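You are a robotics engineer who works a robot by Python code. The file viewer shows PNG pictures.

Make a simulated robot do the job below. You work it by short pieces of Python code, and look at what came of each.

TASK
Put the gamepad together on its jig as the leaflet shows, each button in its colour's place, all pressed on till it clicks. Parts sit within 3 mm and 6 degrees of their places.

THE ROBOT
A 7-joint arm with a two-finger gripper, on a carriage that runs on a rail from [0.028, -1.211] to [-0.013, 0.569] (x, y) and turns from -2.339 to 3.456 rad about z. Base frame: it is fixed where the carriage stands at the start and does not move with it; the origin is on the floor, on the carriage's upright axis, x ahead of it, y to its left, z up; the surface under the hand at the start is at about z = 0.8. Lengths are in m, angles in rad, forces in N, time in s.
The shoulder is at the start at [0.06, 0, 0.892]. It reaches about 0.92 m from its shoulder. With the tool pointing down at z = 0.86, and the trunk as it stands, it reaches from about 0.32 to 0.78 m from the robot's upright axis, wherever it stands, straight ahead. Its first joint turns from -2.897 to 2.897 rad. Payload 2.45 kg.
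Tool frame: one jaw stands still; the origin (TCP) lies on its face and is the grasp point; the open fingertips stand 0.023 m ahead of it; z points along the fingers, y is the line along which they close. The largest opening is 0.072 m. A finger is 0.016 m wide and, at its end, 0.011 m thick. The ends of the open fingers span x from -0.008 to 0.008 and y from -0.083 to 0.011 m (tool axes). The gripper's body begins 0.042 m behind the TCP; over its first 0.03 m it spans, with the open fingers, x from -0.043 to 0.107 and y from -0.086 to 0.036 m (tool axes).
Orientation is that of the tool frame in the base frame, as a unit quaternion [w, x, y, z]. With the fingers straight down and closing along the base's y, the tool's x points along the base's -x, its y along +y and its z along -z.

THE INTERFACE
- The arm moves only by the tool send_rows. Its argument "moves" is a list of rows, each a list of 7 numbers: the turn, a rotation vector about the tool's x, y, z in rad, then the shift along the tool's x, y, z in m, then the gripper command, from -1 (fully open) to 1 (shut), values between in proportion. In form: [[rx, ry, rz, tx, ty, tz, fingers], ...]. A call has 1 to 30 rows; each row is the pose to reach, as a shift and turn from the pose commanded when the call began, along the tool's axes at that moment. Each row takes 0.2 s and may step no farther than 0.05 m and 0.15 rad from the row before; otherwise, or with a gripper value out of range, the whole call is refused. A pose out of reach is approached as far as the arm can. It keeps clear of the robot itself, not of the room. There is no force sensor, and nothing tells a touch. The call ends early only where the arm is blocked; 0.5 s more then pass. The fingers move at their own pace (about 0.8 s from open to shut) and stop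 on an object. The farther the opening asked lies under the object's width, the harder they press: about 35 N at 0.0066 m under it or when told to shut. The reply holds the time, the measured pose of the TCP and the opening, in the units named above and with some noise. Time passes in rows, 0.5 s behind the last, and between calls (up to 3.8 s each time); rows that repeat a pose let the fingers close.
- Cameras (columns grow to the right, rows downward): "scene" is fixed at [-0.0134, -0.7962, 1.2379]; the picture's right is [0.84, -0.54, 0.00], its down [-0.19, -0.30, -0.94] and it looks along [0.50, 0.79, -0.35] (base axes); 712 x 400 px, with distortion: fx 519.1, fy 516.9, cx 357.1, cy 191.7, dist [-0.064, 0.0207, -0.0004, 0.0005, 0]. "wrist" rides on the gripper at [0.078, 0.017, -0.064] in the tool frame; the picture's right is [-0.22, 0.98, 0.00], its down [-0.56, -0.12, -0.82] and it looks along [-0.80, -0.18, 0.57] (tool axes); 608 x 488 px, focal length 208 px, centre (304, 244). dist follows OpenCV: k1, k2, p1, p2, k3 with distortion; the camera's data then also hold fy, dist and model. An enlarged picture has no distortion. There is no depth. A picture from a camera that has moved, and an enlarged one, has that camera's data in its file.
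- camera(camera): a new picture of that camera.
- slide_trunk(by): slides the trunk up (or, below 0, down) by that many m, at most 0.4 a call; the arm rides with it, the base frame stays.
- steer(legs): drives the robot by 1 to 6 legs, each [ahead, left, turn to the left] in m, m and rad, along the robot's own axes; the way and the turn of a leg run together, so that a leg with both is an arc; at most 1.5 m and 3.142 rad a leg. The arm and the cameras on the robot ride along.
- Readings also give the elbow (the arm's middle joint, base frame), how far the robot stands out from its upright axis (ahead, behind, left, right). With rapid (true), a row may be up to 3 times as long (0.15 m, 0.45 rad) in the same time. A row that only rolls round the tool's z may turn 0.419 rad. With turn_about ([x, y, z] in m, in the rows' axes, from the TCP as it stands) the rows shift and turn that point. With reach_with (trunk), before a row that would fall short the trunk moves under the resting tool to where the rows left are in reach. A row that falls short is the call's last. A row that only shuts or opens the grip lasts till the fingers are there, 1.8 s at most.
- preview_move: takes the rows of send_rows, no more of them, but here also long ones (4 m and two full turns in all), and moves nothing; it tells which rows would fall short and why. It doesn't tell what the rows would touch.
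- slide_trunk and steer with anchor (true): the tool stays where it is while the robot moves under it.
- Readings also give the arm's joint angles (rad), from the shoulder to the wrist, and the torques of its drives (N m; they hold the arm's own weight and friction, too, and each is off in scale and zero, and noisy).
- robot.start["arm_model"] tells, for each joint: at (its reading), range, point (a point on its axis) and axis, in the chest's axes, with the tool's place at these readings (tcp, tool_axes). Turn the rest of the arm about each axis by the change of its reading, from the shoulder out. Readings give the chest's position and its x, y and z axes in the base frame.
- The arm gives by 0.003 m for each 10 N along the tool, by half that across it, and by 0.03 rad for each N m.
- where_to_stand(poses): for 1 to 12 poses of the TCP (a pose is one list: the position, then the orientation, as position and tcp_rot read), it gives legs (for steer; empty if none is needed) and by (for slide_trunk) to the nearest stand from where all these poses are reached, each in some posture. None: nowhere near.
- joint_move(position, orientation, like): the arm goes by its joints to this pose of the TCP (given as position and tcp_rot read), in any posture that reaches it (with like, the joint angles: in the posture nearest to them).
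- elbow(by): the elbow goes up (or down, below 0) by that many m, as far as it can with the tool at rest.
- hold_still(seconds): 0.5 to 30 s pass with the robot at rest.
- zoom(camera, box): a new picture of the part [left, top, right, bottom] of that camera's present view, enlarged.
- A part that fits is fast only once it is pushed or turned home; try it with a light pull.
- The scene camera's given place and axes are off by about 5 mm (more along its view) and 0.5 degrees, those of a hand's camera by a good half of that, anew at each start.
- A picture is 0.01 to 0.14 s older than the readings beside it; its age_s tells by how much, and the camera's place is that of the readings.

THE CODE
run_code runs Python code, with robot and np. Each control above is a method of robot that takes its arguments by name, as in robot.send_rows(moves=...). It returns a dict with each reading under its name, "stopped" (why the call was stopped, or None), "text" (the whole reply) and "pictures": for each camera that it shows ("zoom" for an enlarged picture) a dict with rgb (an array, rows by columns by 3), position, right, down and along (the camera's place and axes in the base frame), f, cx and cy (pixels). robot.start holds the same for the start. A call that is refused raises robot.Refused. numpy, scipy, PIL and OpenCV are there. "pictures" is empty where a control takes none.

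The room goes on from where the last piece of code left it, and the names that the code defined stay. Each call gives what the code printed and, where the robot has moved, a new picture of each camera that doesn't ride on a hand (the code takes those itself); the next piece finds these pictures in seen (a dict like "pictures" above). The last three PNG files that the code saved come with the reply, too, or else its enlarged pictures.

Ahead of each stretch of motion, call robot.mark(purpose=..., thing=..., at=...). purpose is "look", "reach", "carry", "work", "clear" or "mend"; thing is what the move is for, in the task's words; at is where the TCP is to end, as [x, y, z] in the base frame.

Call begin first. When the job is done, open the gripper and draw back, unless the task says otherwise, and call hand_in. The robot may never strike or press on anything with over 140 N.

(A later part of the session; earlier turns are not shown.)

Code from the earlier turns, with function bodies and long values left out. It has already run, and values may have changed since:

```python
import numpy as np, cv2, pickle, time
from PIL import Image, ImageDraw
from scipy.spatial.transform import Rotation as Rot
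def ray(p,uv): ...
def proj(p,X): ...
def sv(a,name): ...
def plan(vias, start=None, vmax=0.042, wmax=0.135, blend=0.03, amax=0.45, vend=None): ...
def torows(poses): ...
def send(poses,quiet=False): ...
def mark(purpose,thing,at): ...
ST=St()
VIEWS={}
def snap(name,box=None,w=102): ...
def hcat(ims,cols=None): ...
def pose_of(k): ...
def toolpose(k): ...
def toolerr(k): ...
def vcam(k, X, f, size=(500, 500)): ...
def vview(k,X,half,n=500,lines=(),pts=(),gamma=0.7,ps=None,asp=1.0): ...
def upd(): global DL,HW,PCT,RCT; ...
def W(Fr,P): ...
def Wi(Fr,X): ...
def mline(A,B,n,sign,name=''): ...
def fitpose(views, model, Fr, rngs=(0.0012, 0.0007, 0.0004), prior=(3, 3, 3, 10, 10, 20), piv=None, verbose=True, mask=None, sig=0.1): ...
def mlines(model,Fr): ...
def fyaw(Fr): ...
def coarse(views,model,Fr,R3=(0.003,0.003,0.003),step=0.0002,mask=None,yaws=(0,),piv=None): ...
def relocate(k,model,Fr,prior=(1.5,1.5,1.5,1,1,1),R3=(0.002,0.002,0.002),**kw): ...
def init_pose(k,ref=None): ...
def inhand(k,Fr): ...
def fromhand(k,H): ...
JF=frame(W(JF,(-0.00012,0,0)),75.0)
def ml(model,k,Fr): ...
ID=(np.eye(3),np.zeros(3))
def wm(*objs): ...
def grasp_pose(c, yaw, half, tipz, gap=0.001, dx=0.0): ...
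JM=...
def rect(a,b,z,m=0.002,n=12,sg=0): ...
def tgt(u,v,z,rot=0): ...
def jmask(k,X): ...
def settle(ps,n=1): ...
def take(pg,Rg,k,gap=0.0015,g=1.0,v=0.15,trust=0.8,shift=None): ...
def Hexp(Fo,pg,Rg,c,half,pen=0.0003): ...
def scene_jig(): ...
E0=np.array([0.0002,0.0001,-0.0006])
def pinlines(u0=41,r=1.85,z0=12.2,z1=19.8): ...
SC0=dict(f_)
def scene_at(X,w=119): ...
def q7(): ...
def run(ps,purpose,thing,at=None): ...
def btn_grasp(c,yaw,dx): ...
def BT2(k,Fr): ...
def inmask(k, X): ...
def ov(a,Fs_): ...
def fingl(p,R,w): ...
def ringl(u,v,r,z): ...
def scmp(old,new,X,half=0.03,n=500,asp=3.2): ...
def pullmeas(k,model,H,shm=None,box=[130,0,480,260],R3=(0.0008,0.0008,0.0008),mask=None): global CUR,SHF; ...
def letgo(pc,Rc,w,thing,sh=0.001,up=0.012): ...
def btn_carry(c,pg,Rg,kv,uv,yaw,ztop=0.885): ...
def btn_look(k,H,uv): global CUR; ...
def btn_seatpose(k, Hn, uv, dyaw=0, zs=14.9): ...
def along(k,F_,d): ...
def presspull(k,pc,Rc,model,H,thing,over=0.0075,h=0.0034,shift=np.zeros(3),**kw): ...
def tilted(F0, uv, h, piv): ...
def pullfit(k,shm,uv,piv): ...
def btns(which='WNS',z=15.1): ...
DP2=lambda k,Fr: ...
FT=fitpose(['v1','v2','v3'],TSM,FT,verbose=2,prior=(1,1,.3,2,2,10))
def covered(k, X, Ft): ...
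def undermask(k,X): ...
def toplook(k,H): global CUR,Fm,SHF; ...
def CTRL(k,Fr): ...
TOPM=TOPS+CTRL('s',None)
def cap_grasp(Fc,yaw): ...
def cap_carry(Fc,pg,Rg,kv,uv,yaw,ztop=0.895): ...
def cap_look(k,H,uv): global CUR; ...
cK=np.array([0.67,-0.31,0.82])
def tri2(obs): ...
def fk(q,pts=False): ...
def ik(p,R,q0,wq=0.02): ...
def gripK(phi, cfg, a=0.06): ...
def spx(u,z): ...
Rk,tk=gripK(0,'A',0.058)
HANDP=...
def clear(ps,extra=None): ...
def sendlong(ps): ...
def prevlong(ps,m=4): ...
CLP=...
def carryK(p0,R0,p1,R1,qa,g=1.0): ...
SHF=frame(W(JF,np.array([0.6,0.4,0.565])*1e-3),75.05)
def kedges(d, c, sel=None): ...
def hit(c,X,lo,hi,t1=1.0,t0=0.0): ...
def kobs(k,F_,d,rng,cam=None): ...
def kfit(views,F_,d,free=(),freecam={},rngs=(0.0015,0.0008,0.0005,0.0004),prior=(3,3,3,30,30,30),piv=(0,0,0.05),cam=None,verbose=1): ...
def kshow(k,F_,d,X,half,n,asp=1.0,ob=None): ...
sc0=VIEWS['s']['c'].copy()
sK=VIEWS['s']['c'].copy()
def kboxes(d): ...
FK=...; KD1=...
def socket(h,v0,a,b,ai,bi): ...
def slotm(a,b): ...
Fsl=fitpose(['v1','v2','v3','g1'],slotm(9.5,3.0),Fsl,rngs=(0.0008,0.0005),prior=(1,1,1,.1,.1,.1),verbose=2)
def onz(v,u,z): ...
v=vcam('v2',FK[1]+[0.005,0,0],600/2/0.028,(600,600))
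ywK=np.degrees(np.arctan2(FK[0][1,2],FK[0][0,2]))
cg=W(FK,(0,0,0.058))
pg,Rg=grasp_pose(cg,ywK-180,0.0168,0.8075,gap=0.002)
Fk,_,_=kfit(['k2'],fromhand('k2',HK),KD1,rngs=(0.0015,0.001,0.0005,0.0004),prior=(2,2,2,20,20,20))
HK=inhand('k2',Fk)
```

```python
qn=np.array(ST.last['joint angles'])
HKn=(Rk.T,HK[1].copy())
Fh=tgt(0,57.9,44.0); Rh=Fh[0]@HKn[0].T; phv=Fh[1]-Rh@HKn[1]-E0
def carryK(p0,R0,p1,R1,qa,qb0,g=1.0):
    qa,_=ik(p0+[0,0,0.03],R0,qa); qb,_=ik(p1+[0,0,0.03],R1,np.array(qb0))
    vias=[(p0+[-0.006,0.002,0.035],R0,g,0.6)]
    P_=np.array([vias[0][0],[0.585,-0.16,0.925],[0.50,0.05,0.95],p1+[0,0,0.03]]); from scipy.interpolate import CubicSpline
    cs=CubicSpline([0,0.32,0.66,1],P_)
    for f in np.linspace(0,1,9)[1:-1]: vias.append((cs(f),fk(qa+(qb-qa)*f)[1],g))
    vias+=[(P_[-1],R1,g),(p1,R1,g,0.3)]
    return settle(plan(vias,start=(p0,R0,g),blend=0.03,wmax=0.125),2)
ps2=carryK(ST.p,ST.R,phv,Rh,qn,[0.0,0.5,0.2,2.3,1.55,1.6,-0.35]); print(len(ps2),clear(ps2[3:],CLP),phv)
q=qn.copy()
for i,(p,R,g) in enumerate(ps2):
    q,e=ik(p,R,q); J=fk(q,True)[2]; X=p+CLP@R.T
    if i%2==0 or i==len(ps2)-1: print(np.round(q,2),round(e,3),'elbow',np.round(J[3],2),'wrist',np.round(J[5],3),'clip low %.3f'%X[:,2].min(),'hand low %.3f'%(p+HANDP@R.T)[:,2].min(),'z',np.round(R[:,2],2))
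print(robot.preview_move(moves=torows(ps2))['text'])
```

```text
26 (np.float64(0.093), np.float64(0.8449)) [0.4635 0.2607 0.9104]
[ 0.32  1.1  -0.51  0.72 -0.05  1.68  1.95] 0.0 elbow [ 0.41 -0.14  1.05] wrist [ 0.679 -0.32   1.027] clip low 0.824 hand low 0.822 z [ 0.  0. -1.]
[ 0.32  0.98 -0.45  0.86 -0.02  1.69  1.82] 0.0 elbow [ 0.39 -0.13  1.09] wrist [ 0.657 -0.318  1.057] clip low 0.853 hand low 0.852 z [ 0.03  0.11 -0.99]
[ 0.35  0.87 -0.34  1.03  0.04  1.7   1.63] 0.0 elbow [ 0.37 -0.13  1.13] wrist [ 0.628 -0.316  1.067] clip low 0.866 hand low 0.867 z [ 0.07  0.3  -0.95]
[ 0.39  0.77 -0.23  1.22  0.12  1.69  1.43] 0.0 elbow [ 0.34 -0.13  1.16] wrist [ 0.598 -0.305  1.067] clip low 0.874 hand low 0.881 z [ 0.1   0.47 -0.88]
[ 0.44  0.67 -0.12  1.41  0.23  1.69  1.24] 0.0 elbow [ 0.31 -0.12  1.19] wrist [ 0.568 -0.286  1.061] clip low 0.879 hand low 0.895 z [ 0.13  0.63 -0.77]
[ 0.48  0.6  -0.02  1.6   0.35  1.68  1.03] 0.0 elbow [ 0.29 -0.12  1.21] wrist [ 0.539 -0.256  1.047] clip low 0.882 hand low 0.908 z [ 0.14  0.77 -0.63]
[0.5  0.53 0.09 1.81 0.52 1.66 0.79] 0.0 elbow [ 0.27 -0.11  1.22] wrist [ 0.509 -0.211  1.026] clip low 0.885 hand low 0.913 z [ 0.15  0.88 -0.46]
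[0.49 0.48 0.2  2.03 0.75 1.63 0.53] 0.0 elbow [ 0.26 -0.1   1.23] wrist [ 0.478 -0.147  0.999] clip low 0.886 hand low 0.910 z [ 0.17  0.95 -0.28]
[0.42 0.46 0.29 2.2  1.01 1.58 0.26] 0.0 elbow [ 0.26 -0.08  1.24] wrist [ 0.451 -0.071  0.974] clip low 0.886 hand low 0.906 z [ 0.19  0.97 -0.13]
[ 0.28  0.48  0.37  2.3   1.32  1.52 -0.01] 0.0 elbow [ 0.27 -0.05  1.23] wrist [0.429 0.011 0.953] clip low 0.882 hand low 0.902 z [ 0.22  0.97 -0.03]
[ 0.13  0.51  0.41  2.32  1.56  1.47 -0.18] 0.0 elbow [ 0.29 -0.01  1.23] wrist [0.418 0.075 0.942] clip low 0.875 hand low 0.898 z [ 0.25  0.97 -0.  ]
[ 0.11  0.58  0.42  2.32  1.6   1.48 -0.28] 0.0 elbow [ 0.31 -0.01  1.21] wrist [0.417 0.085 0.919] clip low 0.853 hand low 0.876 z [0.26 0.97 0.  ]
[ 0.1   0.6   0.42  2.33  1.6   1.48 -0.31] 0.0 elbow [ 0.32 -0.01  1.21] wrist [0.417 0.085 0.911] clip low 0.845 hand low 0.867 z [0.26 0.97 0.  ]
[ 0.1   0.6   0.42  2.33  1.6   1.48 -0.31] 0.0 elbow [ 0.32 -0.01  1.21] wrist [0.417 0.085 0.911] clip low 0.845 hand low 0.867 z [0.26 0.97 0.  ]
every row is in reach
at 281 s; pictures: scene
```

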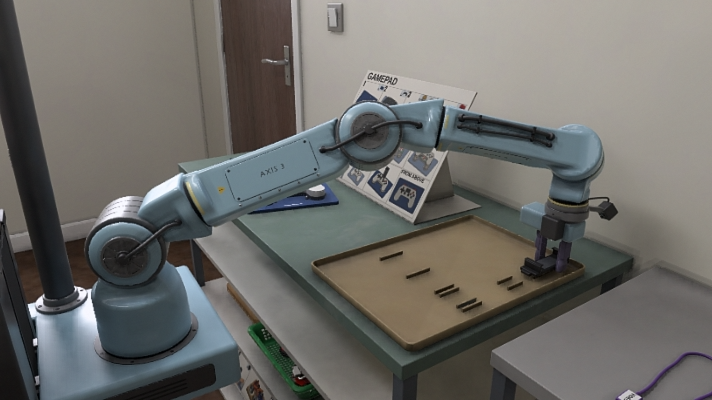

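```python
mark('carry','phone clip',phv)
send(ps2[:16],quiet=True); print(q7(),ST.last['elbow']); assert ST.last['elbow'][2]>1.1
send(ps2[16:]); print(q7(),ST.last['elbow'])
V=snap('k3',[60,0,560,330]); CUR='k3'; init_pose('k3'); print(toolerr('k3')); scene_jig()
Image.fromarray(V['full']['rgb']).resize((1216,976),Image.LANCZOS).save('o1.png')
sv(vview('k3',tgt(0,40,35)[1],0.07,900,ml(TOPM,'k3',SHF)+ml(JM,'k3',JF),gamma=0.7,asp=1.6)[0],'o2')
```

```text
[0.48 0.47 0.28 2.12 0.88 1.58 0.41] [0.2538, -0.0937, 1.2364]
t 286.6 rows 10 cmd [0.4635 0.2607 0.9104] err mm [ 0.5 -2.  -0.4] mrad [ 0.6 -3.1 -0.8] w 0.0329 tq [-0.23, -19.54, 2.68, -3.15, 0.18, 1.28, 0.11]
[ 0.14  0.61  0.45  2.33  1.6   1.46 -0.31] [0.3203, -0.0204, 1.2016]
k3 cam in cmd tool: [ 77.56  18.16 -65.19] rot [-0.29  2.08 -1.67] age 0.107
(array([ 0.8944, -1.2119, -0.5498]), array([ 1.5804, -2.1516, -0.2908]))
at 287 s; pictures: scene, o1.png, o2.png
```

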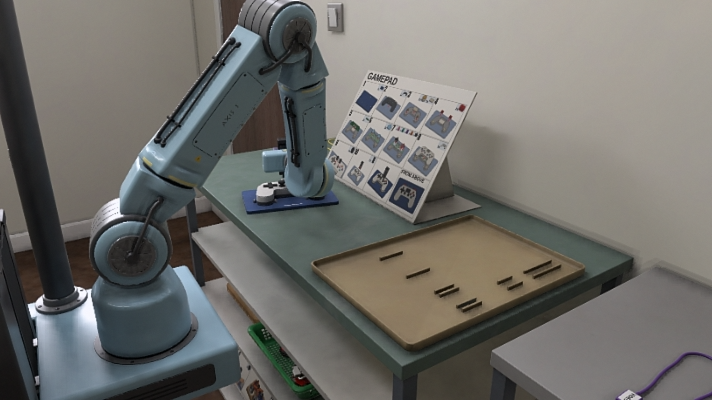

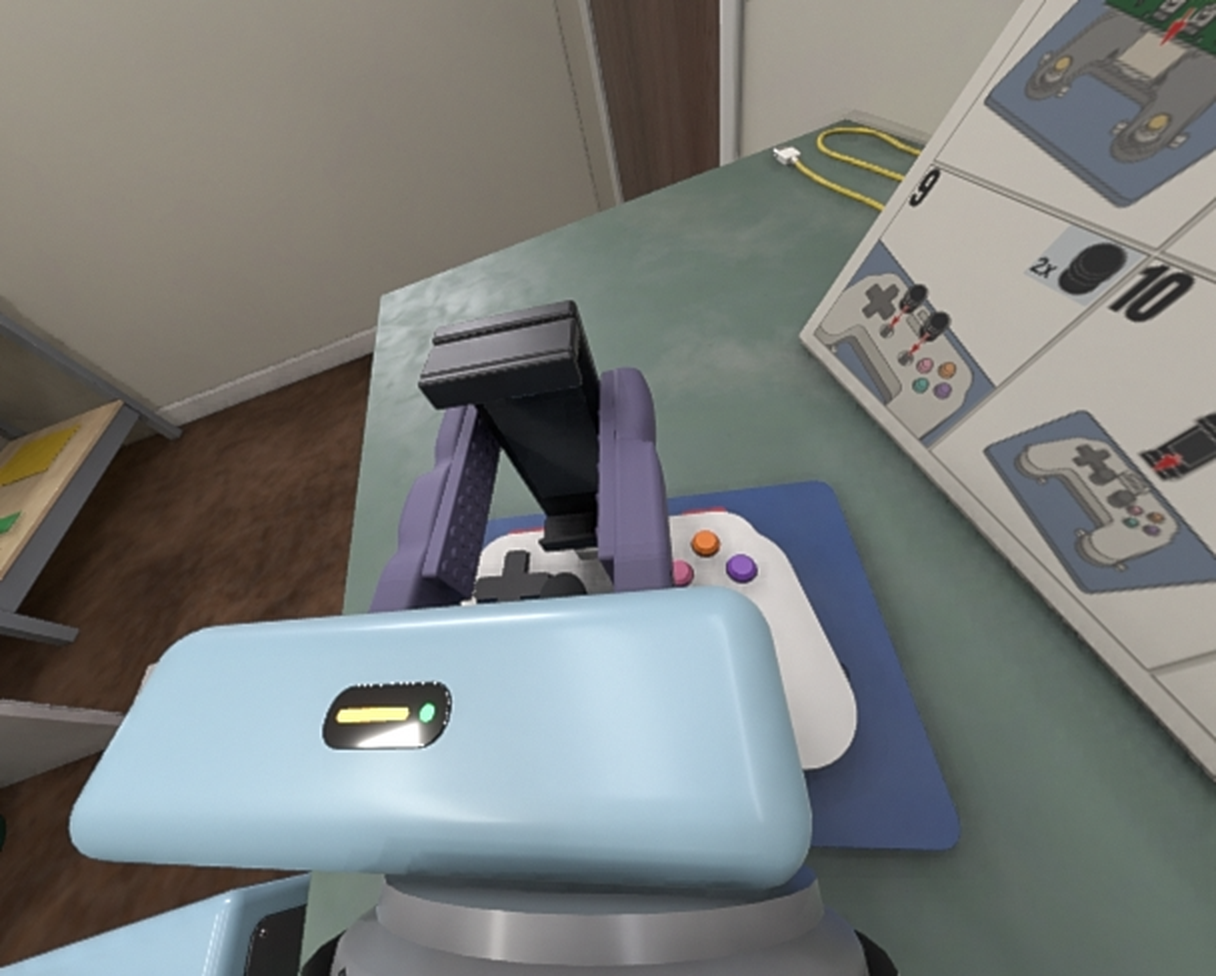

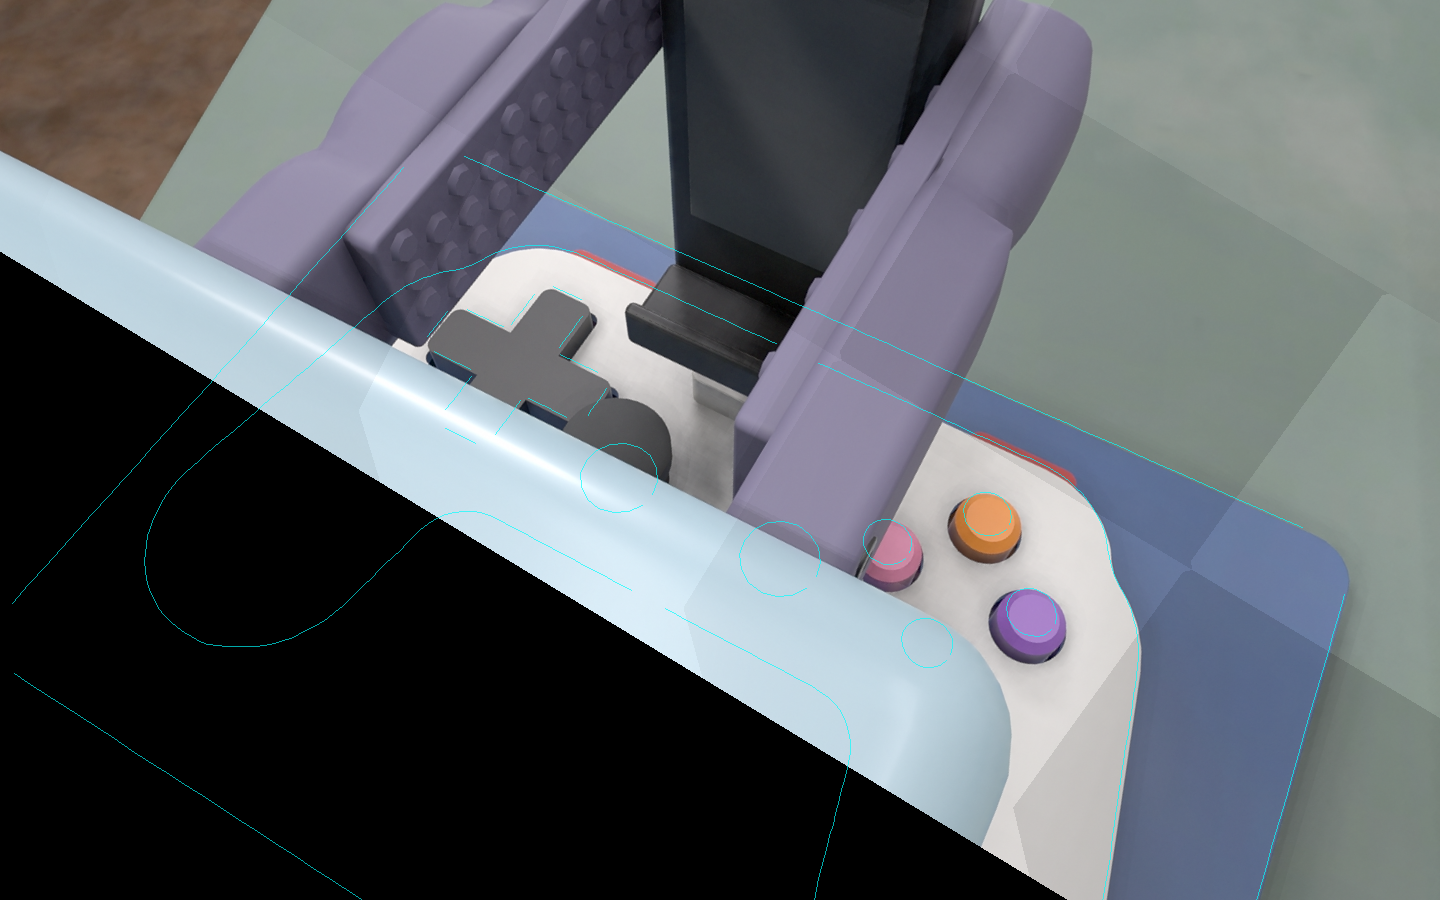

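```python
u_=proj(SC0,fk(np.array(ST.last['joint angles']),True)[2][5]); print('wrist px',u_)
def kmask(k,X):
    if k=='s':
        u=proj(SC0,X); return u[:,0]<272
    p,R=toolpose(k); Y=(X-p)@R; ok=~hit(PCT,Y,(-.022,-.09,-.09),(.022,.018,-.040))
    Fk_=fromhand(k,HK); cl=Wi(Fk_,pose_of(k)[1])*1e3; Z=Wi(Fk_,X)*1e3
    for lo,hi,r,nm in kboxes(KD1)[:6]: ok&=~hit(cl,Z,np.array(lo)-1,np.array(hi)+1)
    cl=Wi(SHF,pose_of(k)[1])*1e3; Z=Wi(SHF,X)*1e3
    for u in(-15,15): ok&=~hit(cl,Z,(u-9.5,23.4,22),(u+9.5,42.4,37))
    return ok
SOCK=[mline(np.array([-0.0105,0.0519,0.0229]),np.array([0.0105,0.0519,0.0229]),10,1,'sockbase')]
def klook(k,show=True):
    global CUR,SHF,HK
    snap(k,[180,110,490,440]); CUR=k; init_pose(k)
    relocate(k,wm((JM,JF)),ID,mask=lambda k,X:jmask(k,X)&kmask(k,X),R3=(0.002,0.002,0.002),prior=(1,1,1,1,1,1),verbose=0)
    SHF=fitpose([k],TOPM,coarse([k],TOPM,SHF,(0.001,0.001,0),mask=kmask),rngs=(0.0008,0.0005),prior=(2,2,.02,.1,.1,10),piv=(0,.04,.02),mask=kmask,verbose=1)
    relocate(k,wm((TOPM,SHF)),ID,R3=None,prior=(.4,.4,.4,1,1,1),mask=kmask,verbose=1)
    print('err',toolerr(k),'shell',Wi(JF,SHF[1])*1e3,'%.2f'%fyaw(SHF))
    Fk,_,_=kfit([k],fromhand(k,HK),KD1,rngs=(0.0008,0.0005,0.0004),prior=(.5,.5,.5,10,10,10),piv=(0,0,0.058))
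    print('tab tip',Wi(SHF,W(Fk,(0,0,-0.00725)))*1e3,'rot mrad',Rot.from_matrix(SHF[0].T@Fk[0]).as_rotvec()*1e3,'in hand',inhand(k,Fk)[1]*1e3,'was',HK[1]*1e3)
    if show:
        o=kobs(k,Fk,KD1,0.0006); sk=[W(SHF,np.array([(-13,51.9,22.93),(13,51.9,22.93),(13,51.9,30.8),(-13,51.9,30.8),(-13,51.9,22.93)])*1e-3)]
        sv(hcat([vview(k,tgt(-5,48,40)[1],0.028,950,ml(TOPM,k,SHF)+sk,pts=[o['X']],gamma=0.5)[0],vview(k,W(Fk,(0,0,0.06)),0.04,950,pts=[o['X']],gamma=0.5)[0]]),'o1')
    return Fk
Fk=klook('k4')
```

```text
wrist px [302.0692 173.6065]
k4 cam in cmd tool: [ 77.56  18.16 -65.19] rot [-0.29  2.08 -1.67] age 0.107
coarse score 0.91 [ 0.  -0.8  0.4] 0
coarse score 0.67 [ 0.6 -0.2  0. ] 0
d [-0.1   0.04 -0.   -0.    0.   -2.7 ] sd [0.05 0.05 0.02 0.1  0.1  1.07] n 224 inl 0.69
d [ 0.08  0.15 -0.34  0.06 -0.06 -0.15] sd [0.16 0.15 0.13 0.89 0.84 0.68] n 218 inl 0.85
err (array([ 0.8838, -0.8562, -0.4795]), array([ 1.4549, -1.9705, -0.1778])) shell [0.9932 0.2386 0.5632] 74.90
d [ 0.02  0.    0.17 -0.74 -0.8   0.36] sd [0.12 0.22 0.18 3.75 2.42 6.55] {} []
   k4 95 inl 0.93
tab tip [ 0.5074 57.3747 37.0481] rot mrad [-1.5862  1.8641 -4.8041] in hand [-57.651  -16.4627  16.6163] was [-57.8199 -16.5335  16.6593]
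at 287 s; pictures: o1.png
```

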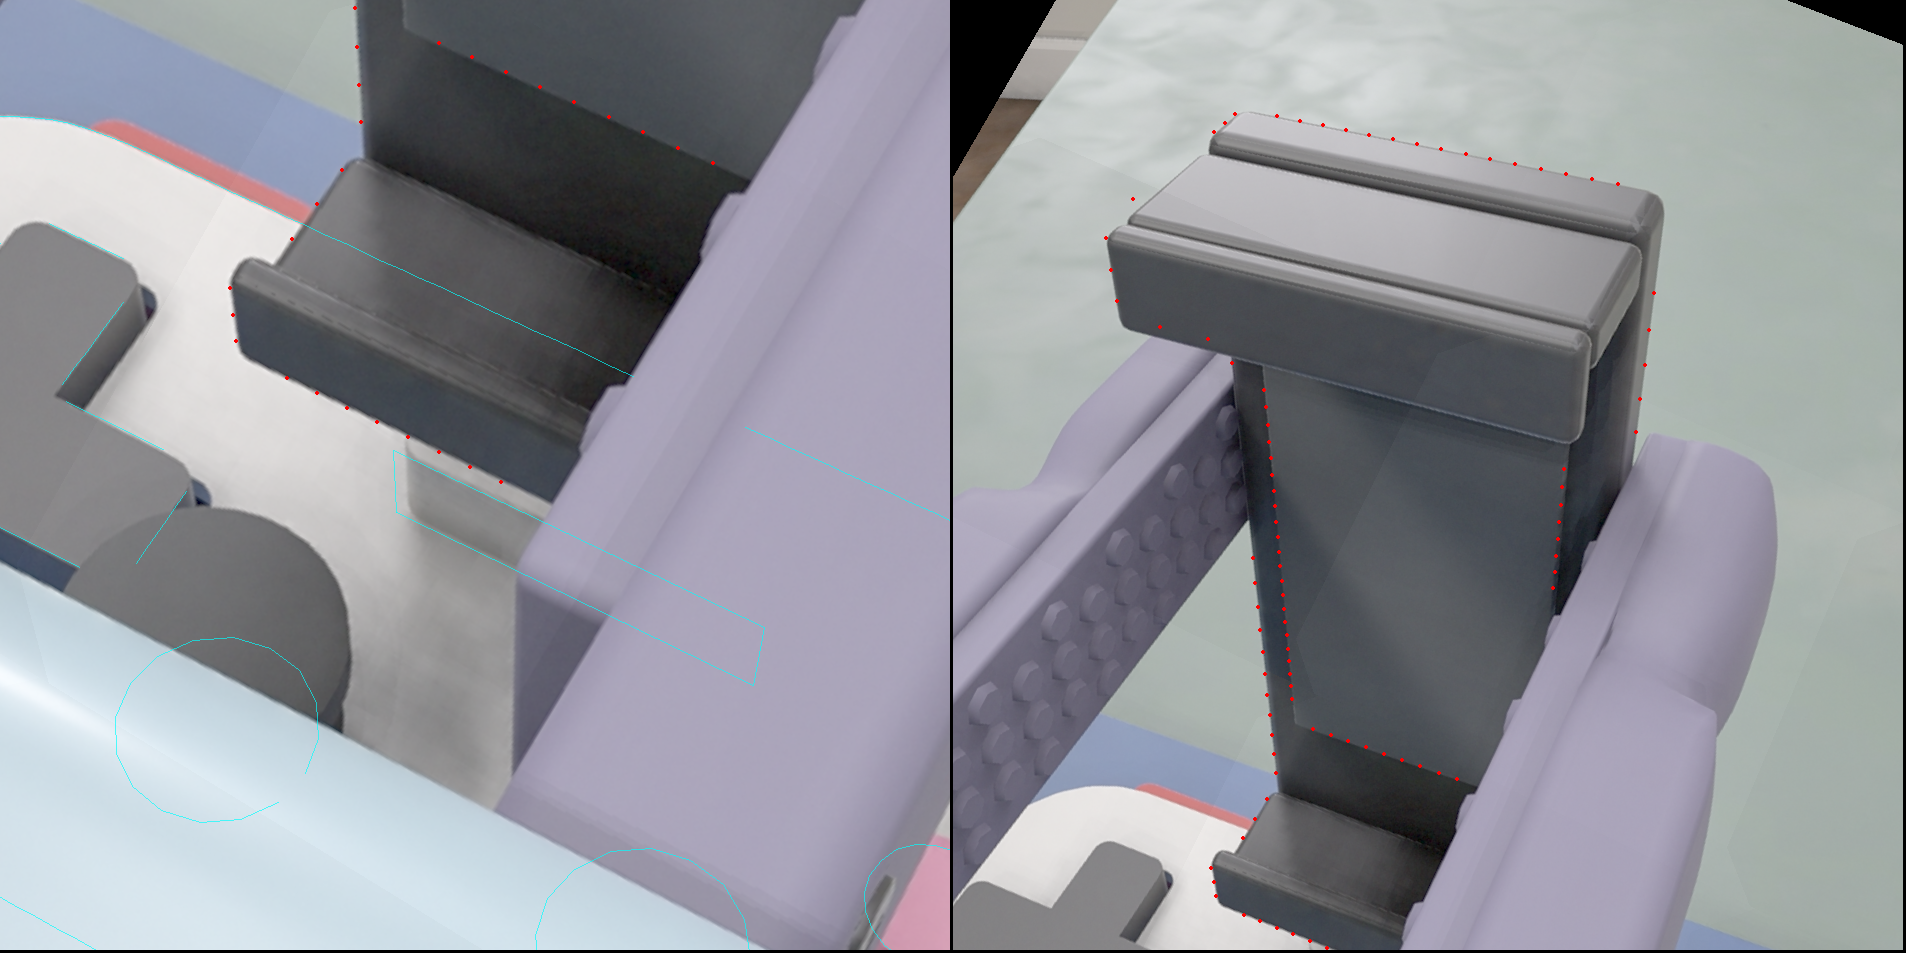

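```python
HK=inhand('k4',Fk)
d=tgt(-0.1,57.9,31.9)[1]-W(Fk,(0,0,-0.00725)); pc=ST.p+d; Rc=ST.R
mark('carry','phone clip',pc+[0,0,-0.0083])
send([(pc+[0,0,z],Rc,1.0) for z in (0.0035,0.0016,0,0,0)])
Fk=klook('k5')
```

```text
t 287.7 rows 5 cmd [0.463  0.2613 0.9053] err mm [ 0.9 -3.2 -0.2] mrad [ 1.7 -2.2 -1.9] w 0.0329 tq [0.08, -20.72, 2.9, -2.8, 0.31, 1.26, 0.11]
k5 cam in cmd tool: [ 77.1   18.97 -64.93] rot [ 0.28  1.14 -0.59] age 0.108
coarse score 0.92 [-0.4  0.   0.4] 0
coarse score 0.72 [0.  0.2 0. ] 0
d [-0.01 -0.15 -0.   -0.    0.    0.03] sd [0.05 0.05 0.02 0.1  0.1  1.02] n 221 inl 0.72
d [ 0.06  0.12 -0.28  0.04 -0.1  -0.08] sd [0.16 0.15 0.13 0.89 0.85 0.71] n 216 inl 0.85
err (array([ 1.7461, -1.4957, -0.9365]), array([ 0.8901, -0.7132,  0.4097])) shell [0.981  0.2927 0.5614] 74.90
d [ 0.   -0.01  0.02  0.11 -0.11 -0.26] sd [0.12 0.22 0.18 3.77 2.44 6.68] {} []
   k5 92 inl 0.93
tab tip [ 0.8457 57.3792 31.4655] rot mrad [-2.3531  2.8134 -4.5112] in hand [-57.6333 -16.4522  16.6078] was [-57.651  -16.4627  16.6163]
at 288 s; pictures: scene, o1.png
```

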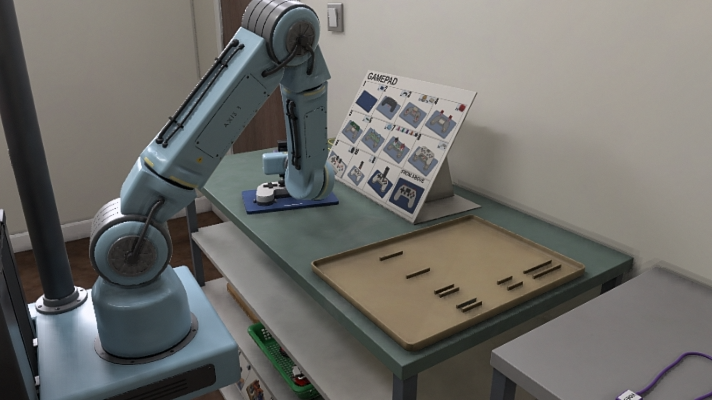

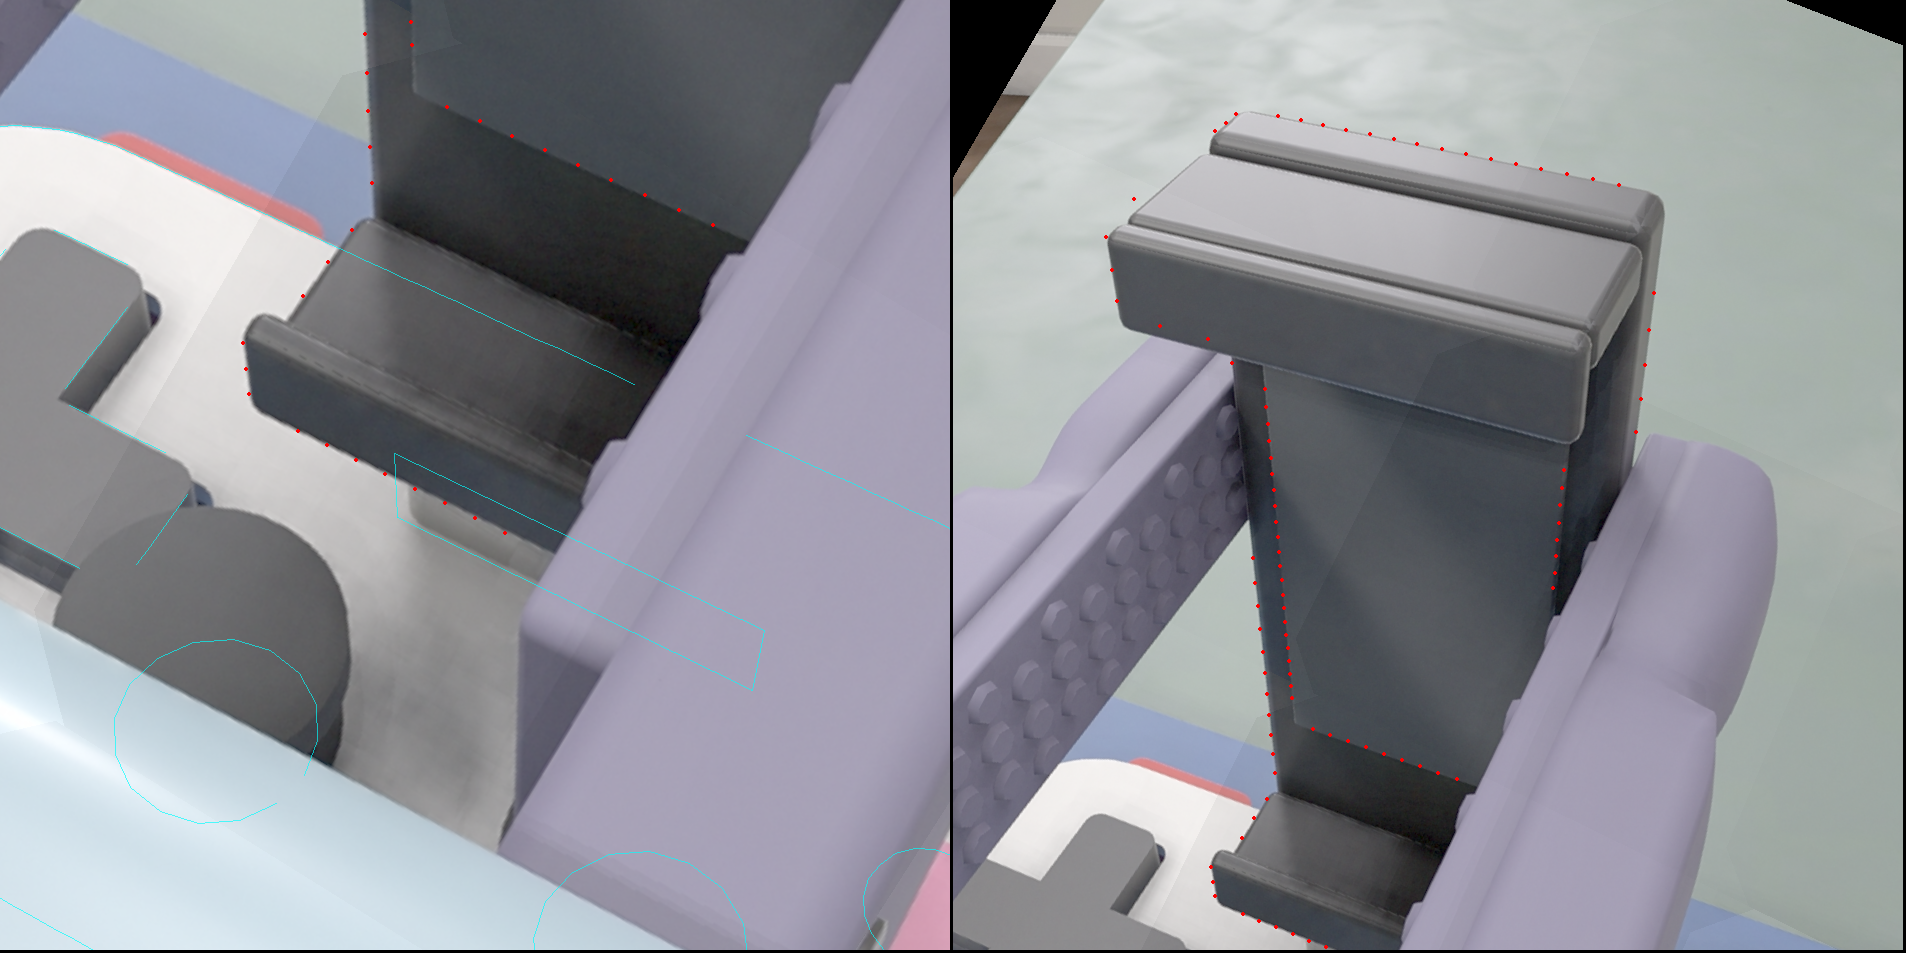

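```python
d=tgt(-0.1,57.9,31.45)[1]-W(Fk,(0,0,-0.00725)); pc=ST.p+d
send([(pc,Rc,1.0)]*2)
Fk=klook('k6',False)
```

```text
t 288.2 rows 2 cmd [0.4622 0.2621 0.9053] err mm [ 0.9 -2.8  0.4] mrad [-2.2 -1.7  0.3] w 0.0329 tq [-1.1, -20.49, 3.47, -2.68, 0.14, 1.44, 0.16]
k6 cam in cmd tool: [ 77.92  19.23 -64.81] rot [-2.91 -3.07 -1.41] age 0.108
coarse score 0.92 [ 0.2 -0.6  0.8] 0
coarse score 0.74 [0.  0.4 0. ] 0
d [ 0.01 -0.1  -0.   -0.    0.    0.23] sd [0.04 0.05 0.02 0.1  0.1  1.04] n 220 inl 0.77
d [ 0.08  0.1  -0.22 -0.12  0.05 -0.03] sd [0.16 0.15 0.13 0.89 0.85 0.72] n 221 inl 0.86
err (array([ 1.8007, -1.0015, -0.9762]), array([-3.2882, -0.7277, -2.5115])) shell [0.9961 0.5971 0.5593] 74.91
d [ 0.01 -0.01 -0.01  0.4   0.1   0.89] sd [0.12 0.22 0.18 3.77 2.45 6.79] {} []
   k6 92 inl 0.93
tab tip [-0.0624 57.8933 31.3042] rot mrad [-6.081   1.9224 -6.5188] in hand [-57.657  -16.4556  16.6258] was [-57.651  -16.4627  16.6163]
at 288 s; pictures: scene, 2281_zoom.png, 2282_zoom.png, 2283_zoom.png
```

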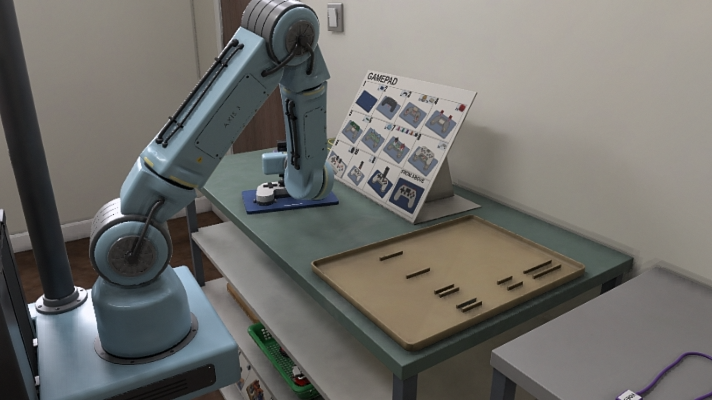

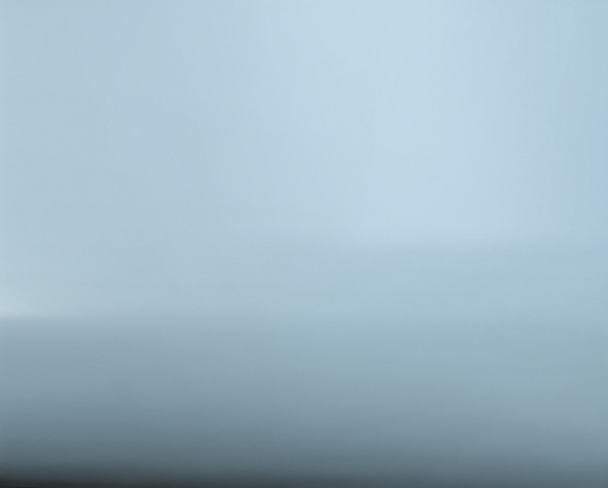

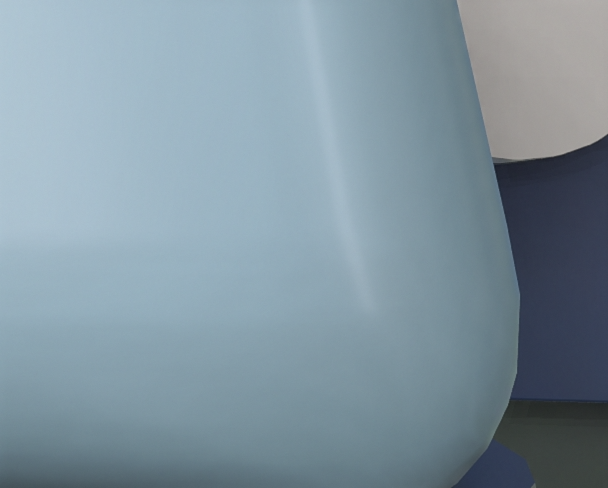

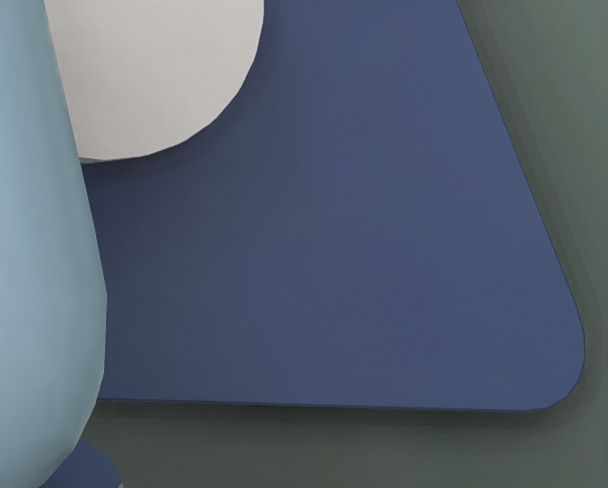

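```python
p0_=ST.p.copy()
send([(p0_+[0,0,-z],Rc,1.0) for z in (0.0008,0.0018,0.003,0.004,0.004)])
Fk=klook('k7')
```

```text
t 289.3 rows 5 cmd [0.4622 0.2621 0.9013] err mm [ 0.9 -1.6  0.6] mrad [-6.5 -3.2  0.1] w 0.0329 tq [-1.64, -19.48, 3.99, -2.31, -0.11, 1.2, 0.28]
k7 cam in cmd tool: [ 79.22  18.48 -64.7 ] rot [-0.5  -4.17 -4.35] age 0.109
coarse score 0.93 [ 0.2 -0.6  0.2] 0
coarse score 0.72 [-0.2  0.   0. ] 0
d [-0.11 -0.15 -0.   -0.    0.    2.37] sd [0.04 0.05 0.02 0.1  0.1  0.98] n 225 inl 0.79
d [ 0.05  0.1  -0.2  -0.04 -0.03  0.02] sd [0.15 0.15 0.13 0.89 0.84 0.7 ] n 222 inl 0.91
err (array([ 1.0949, -0.9634,  0.636 ]), array([-5.0661, -3.0008, -0.7608])) shell [0.7845 0.4439 0.5571] 75.05
d [ 0.03 -0.02  0.02  0.01 -0.13  0.18] sd [0.12 0.22 0.18 3.74 2.43 6.71] {} []
   k7 93 inl 0.91
tab tip [-0.2307 57.7645 28.883 ] rot mrad [-7.5984 -0.9606 -7.8545] in hand [-57.6311 -16.4262  16.5944] was [-57.651  -16.4627  16.6163]
at 289 s; pictures: scene, o1.png
```

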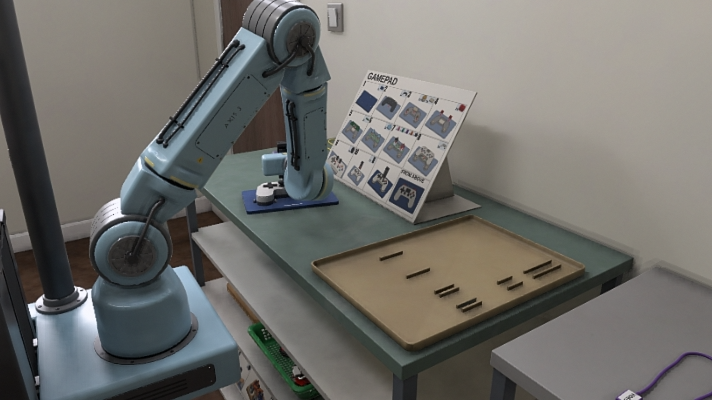

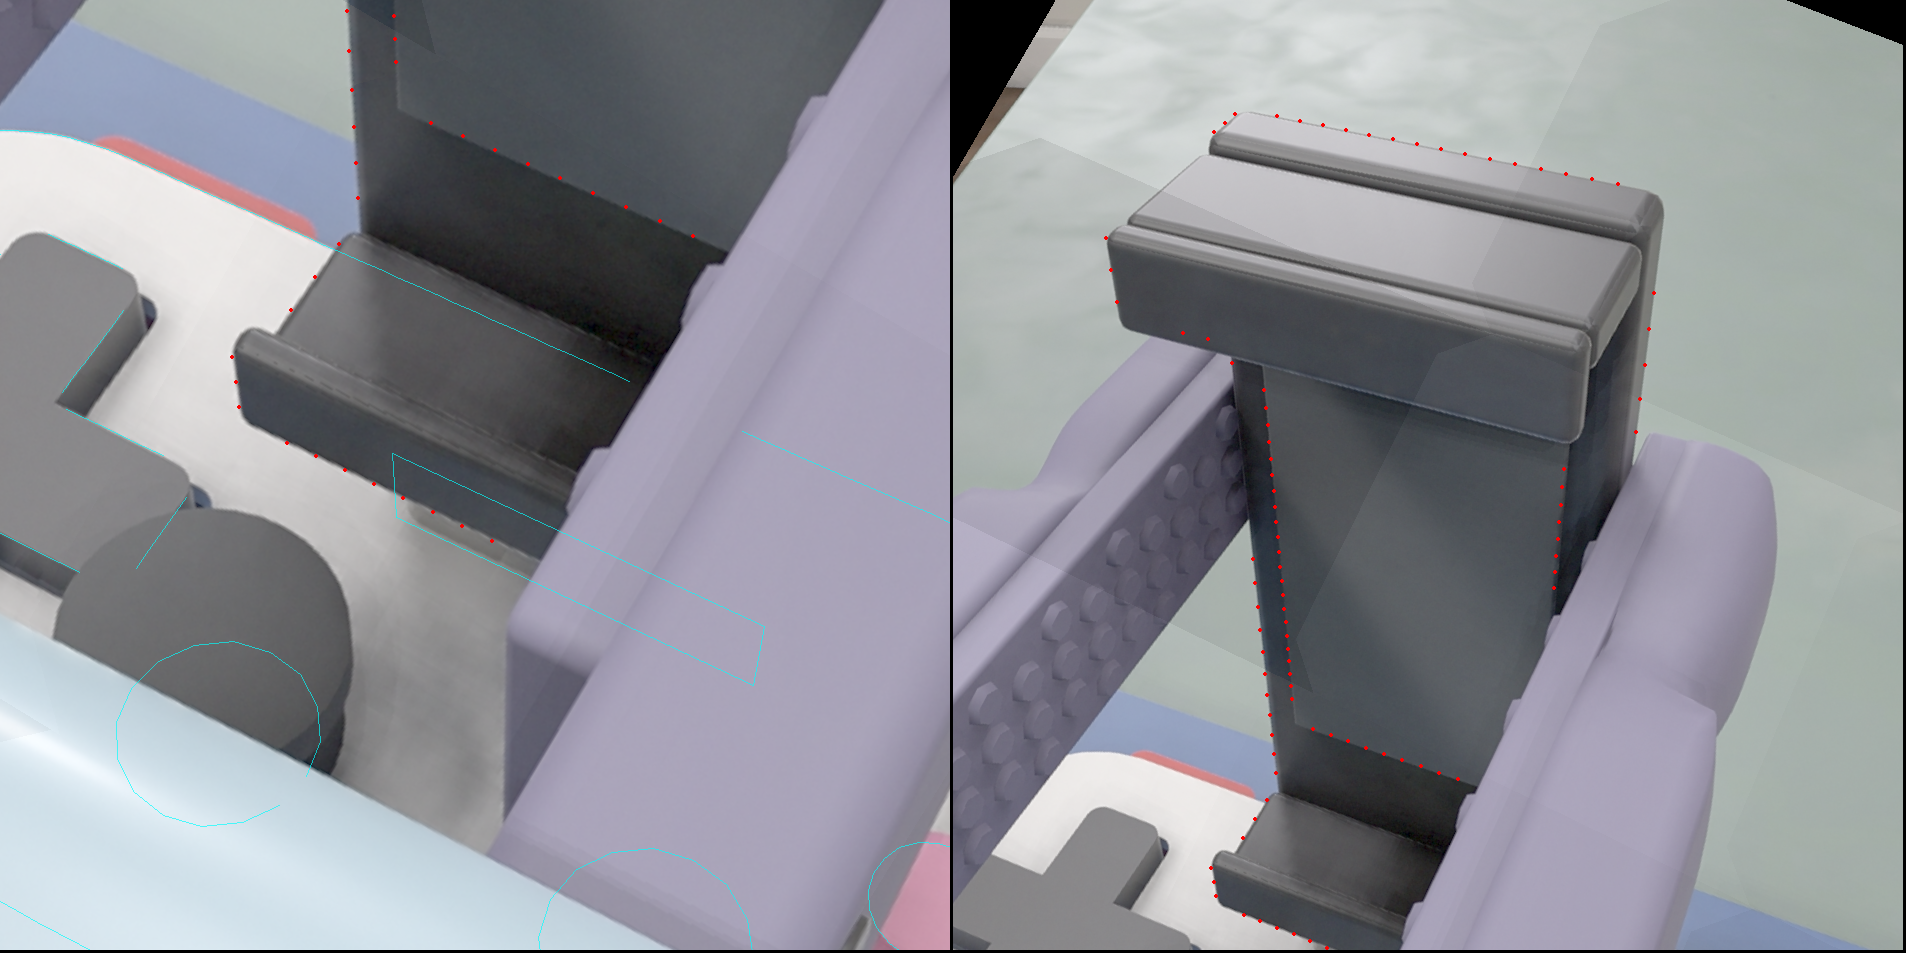

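```python
p0_=ST.p.copy()
send([(p0_+[0,0,-z],Rc,1.0) for z in (0.0013,0.0027,0.004,0.0048,0.0048)])
Fk=klook('k8')
```

```text
t 290.5 rows 5 cmd [0.4622 0.2621 0.8965] err mm [ 0.3 -2.2  1. ] mrad [-3.6 -4.6  1.2] w 0.0329 tq [-2.55, -16.91, 3.93, -1.14, -0.22, 0.26, 0.24]
k8 cam in cmd tool: [ 79.92  17.93 -65.37] rot [-0.25 -0.63 -4.58] age 0.11
coarse score 0.89 [-0.2  0.   0.4] 0
coarse score 0.72 [-0.6  0.   0. ] 0
d [ 0.02 -0.1  -0.   -0.    0.    0.28] sd [0.04 0.05 0.02 0.1  0.1  1.07] n 221 inl 0.72
d [ 0.08  0.15 -0.31  0.02 -0.06 -0.07] sd [0.15 0.15 0.13 0.89 0.85 0.7 ] n 217 inl 0.87
err (array([ 0.8242, -1.7096,  1.583 ]), array([-1.8688, -4.1184,  0.0287])) shell [0.2184 0.3477 0.5551] 75.06
d [ 0.03 -0.03  0.02 -0.79 -0.4   0.45] sd [0.12 0.22 0.18 3.73 2.41 6.62] {} []
   k8 93 inl 0.92
tab tip [ 0.3003 57.2201 25.0828] rot mrad [-5.0212 -1.4719 -7.0689] in hand [-57.6318 -16.4136  16.5444] was [-57.651  -16.4627  16.6163]
at 291 s; pictures: scene, o1.png
```

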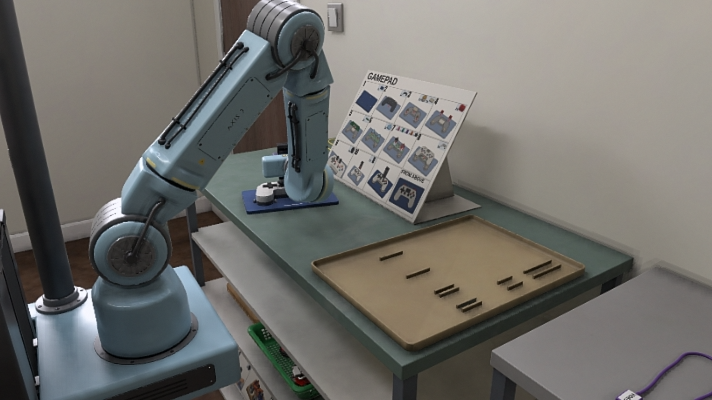

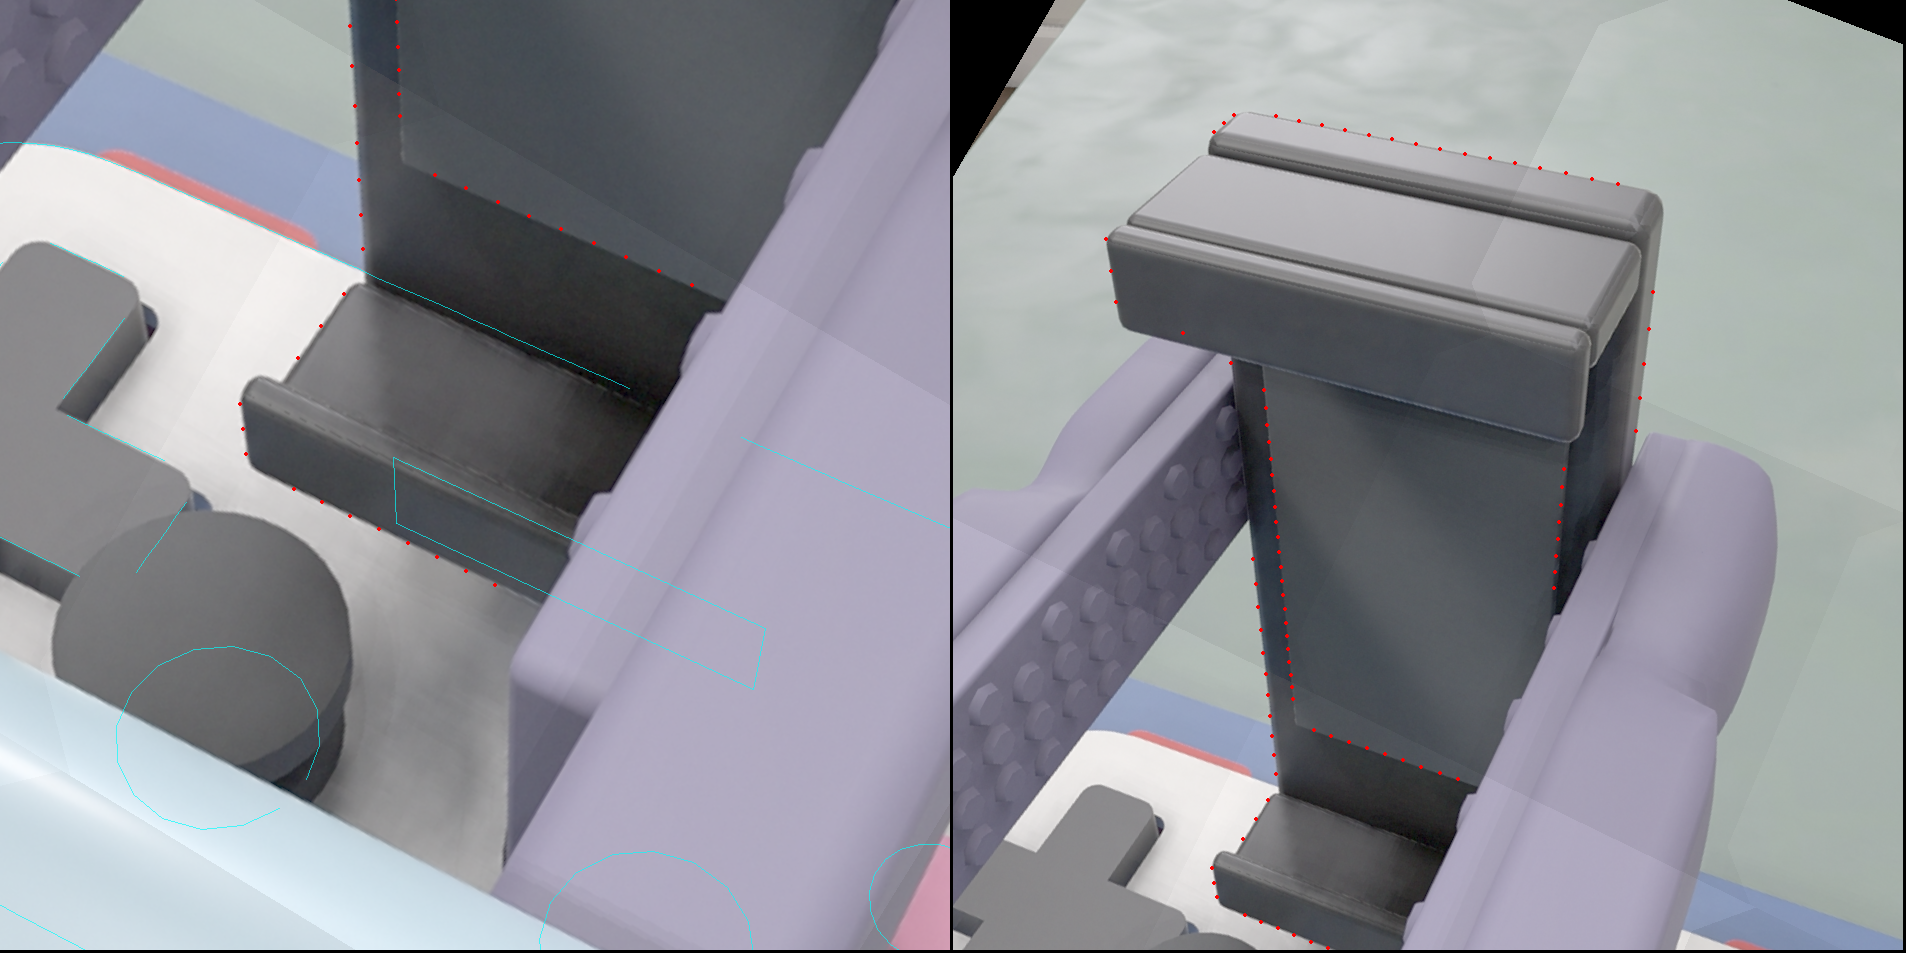

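```python
old_s=scene_jig()
pcK=ST.p+[0,0,0.0003]
mark('work','phone clip',pcK)
send([(pcK+[0,0,-z],Rc,1.0) for z in (0.002,0.0036,0.005,0.005)])
Fk=klook('k9',False)
sv(np.array(Image.fromarray(VIEWS['k9']['full']['rgb']).resize((608,488))),'o1')
```

```text
t 291.4 rows 4 cmd [0.4622 0.2621 0.8918] err mm [ 0.3 -2.2  5.3] mrad [13.6 -3.8 -1.9] w 0.0329 tq [-2.18, -11.65, 0.98, 1.11, -0.54, -2.76, 0.11]
k9 cam in cmd tool: [ 83.82  19.1  -65.88] rot [ 0.17 12.41 -0.79] age 0.111
coarse score 0.90 [1.  0.4 0.8] 0
coarse score 0.74 [0. 0. 0.] 0
d [-0.05 -0.12 -0.   -0.    0.    0.52] sd [0.04 0.05 0.02 0.1  0.1  1.04] n 221 inl 0.72
d [ 0.08  0.17 -0.33  0.04 -0.12 -0.01] sd [0.15 0.15 0.13 0.89 0.85 0.72] n 216 inl 0.90
err (array([ 0.7304, -1.8193,  5.8989]), array([11.7405, -3.7426,  0.146 ])) shell [0.1898 0.2312 0.5534] 75.09
d [ 0.06 -0.13  0.04 -9.6  -3.13  1.27] sd [0.12 0.22 0.19 3.89 2.55 6.9 ] {} []
   k9 93 inl 0.91
tab tip [ 0.2507 57.3652 25.0055] rot mrad [-0.8004 -0.2608 -6.6194] in hand [-57.6024 -16.2252  15.924 ] was [-57.651  -16.4627  16.6163]
at 291 s; pictures: scene, o1.png
```

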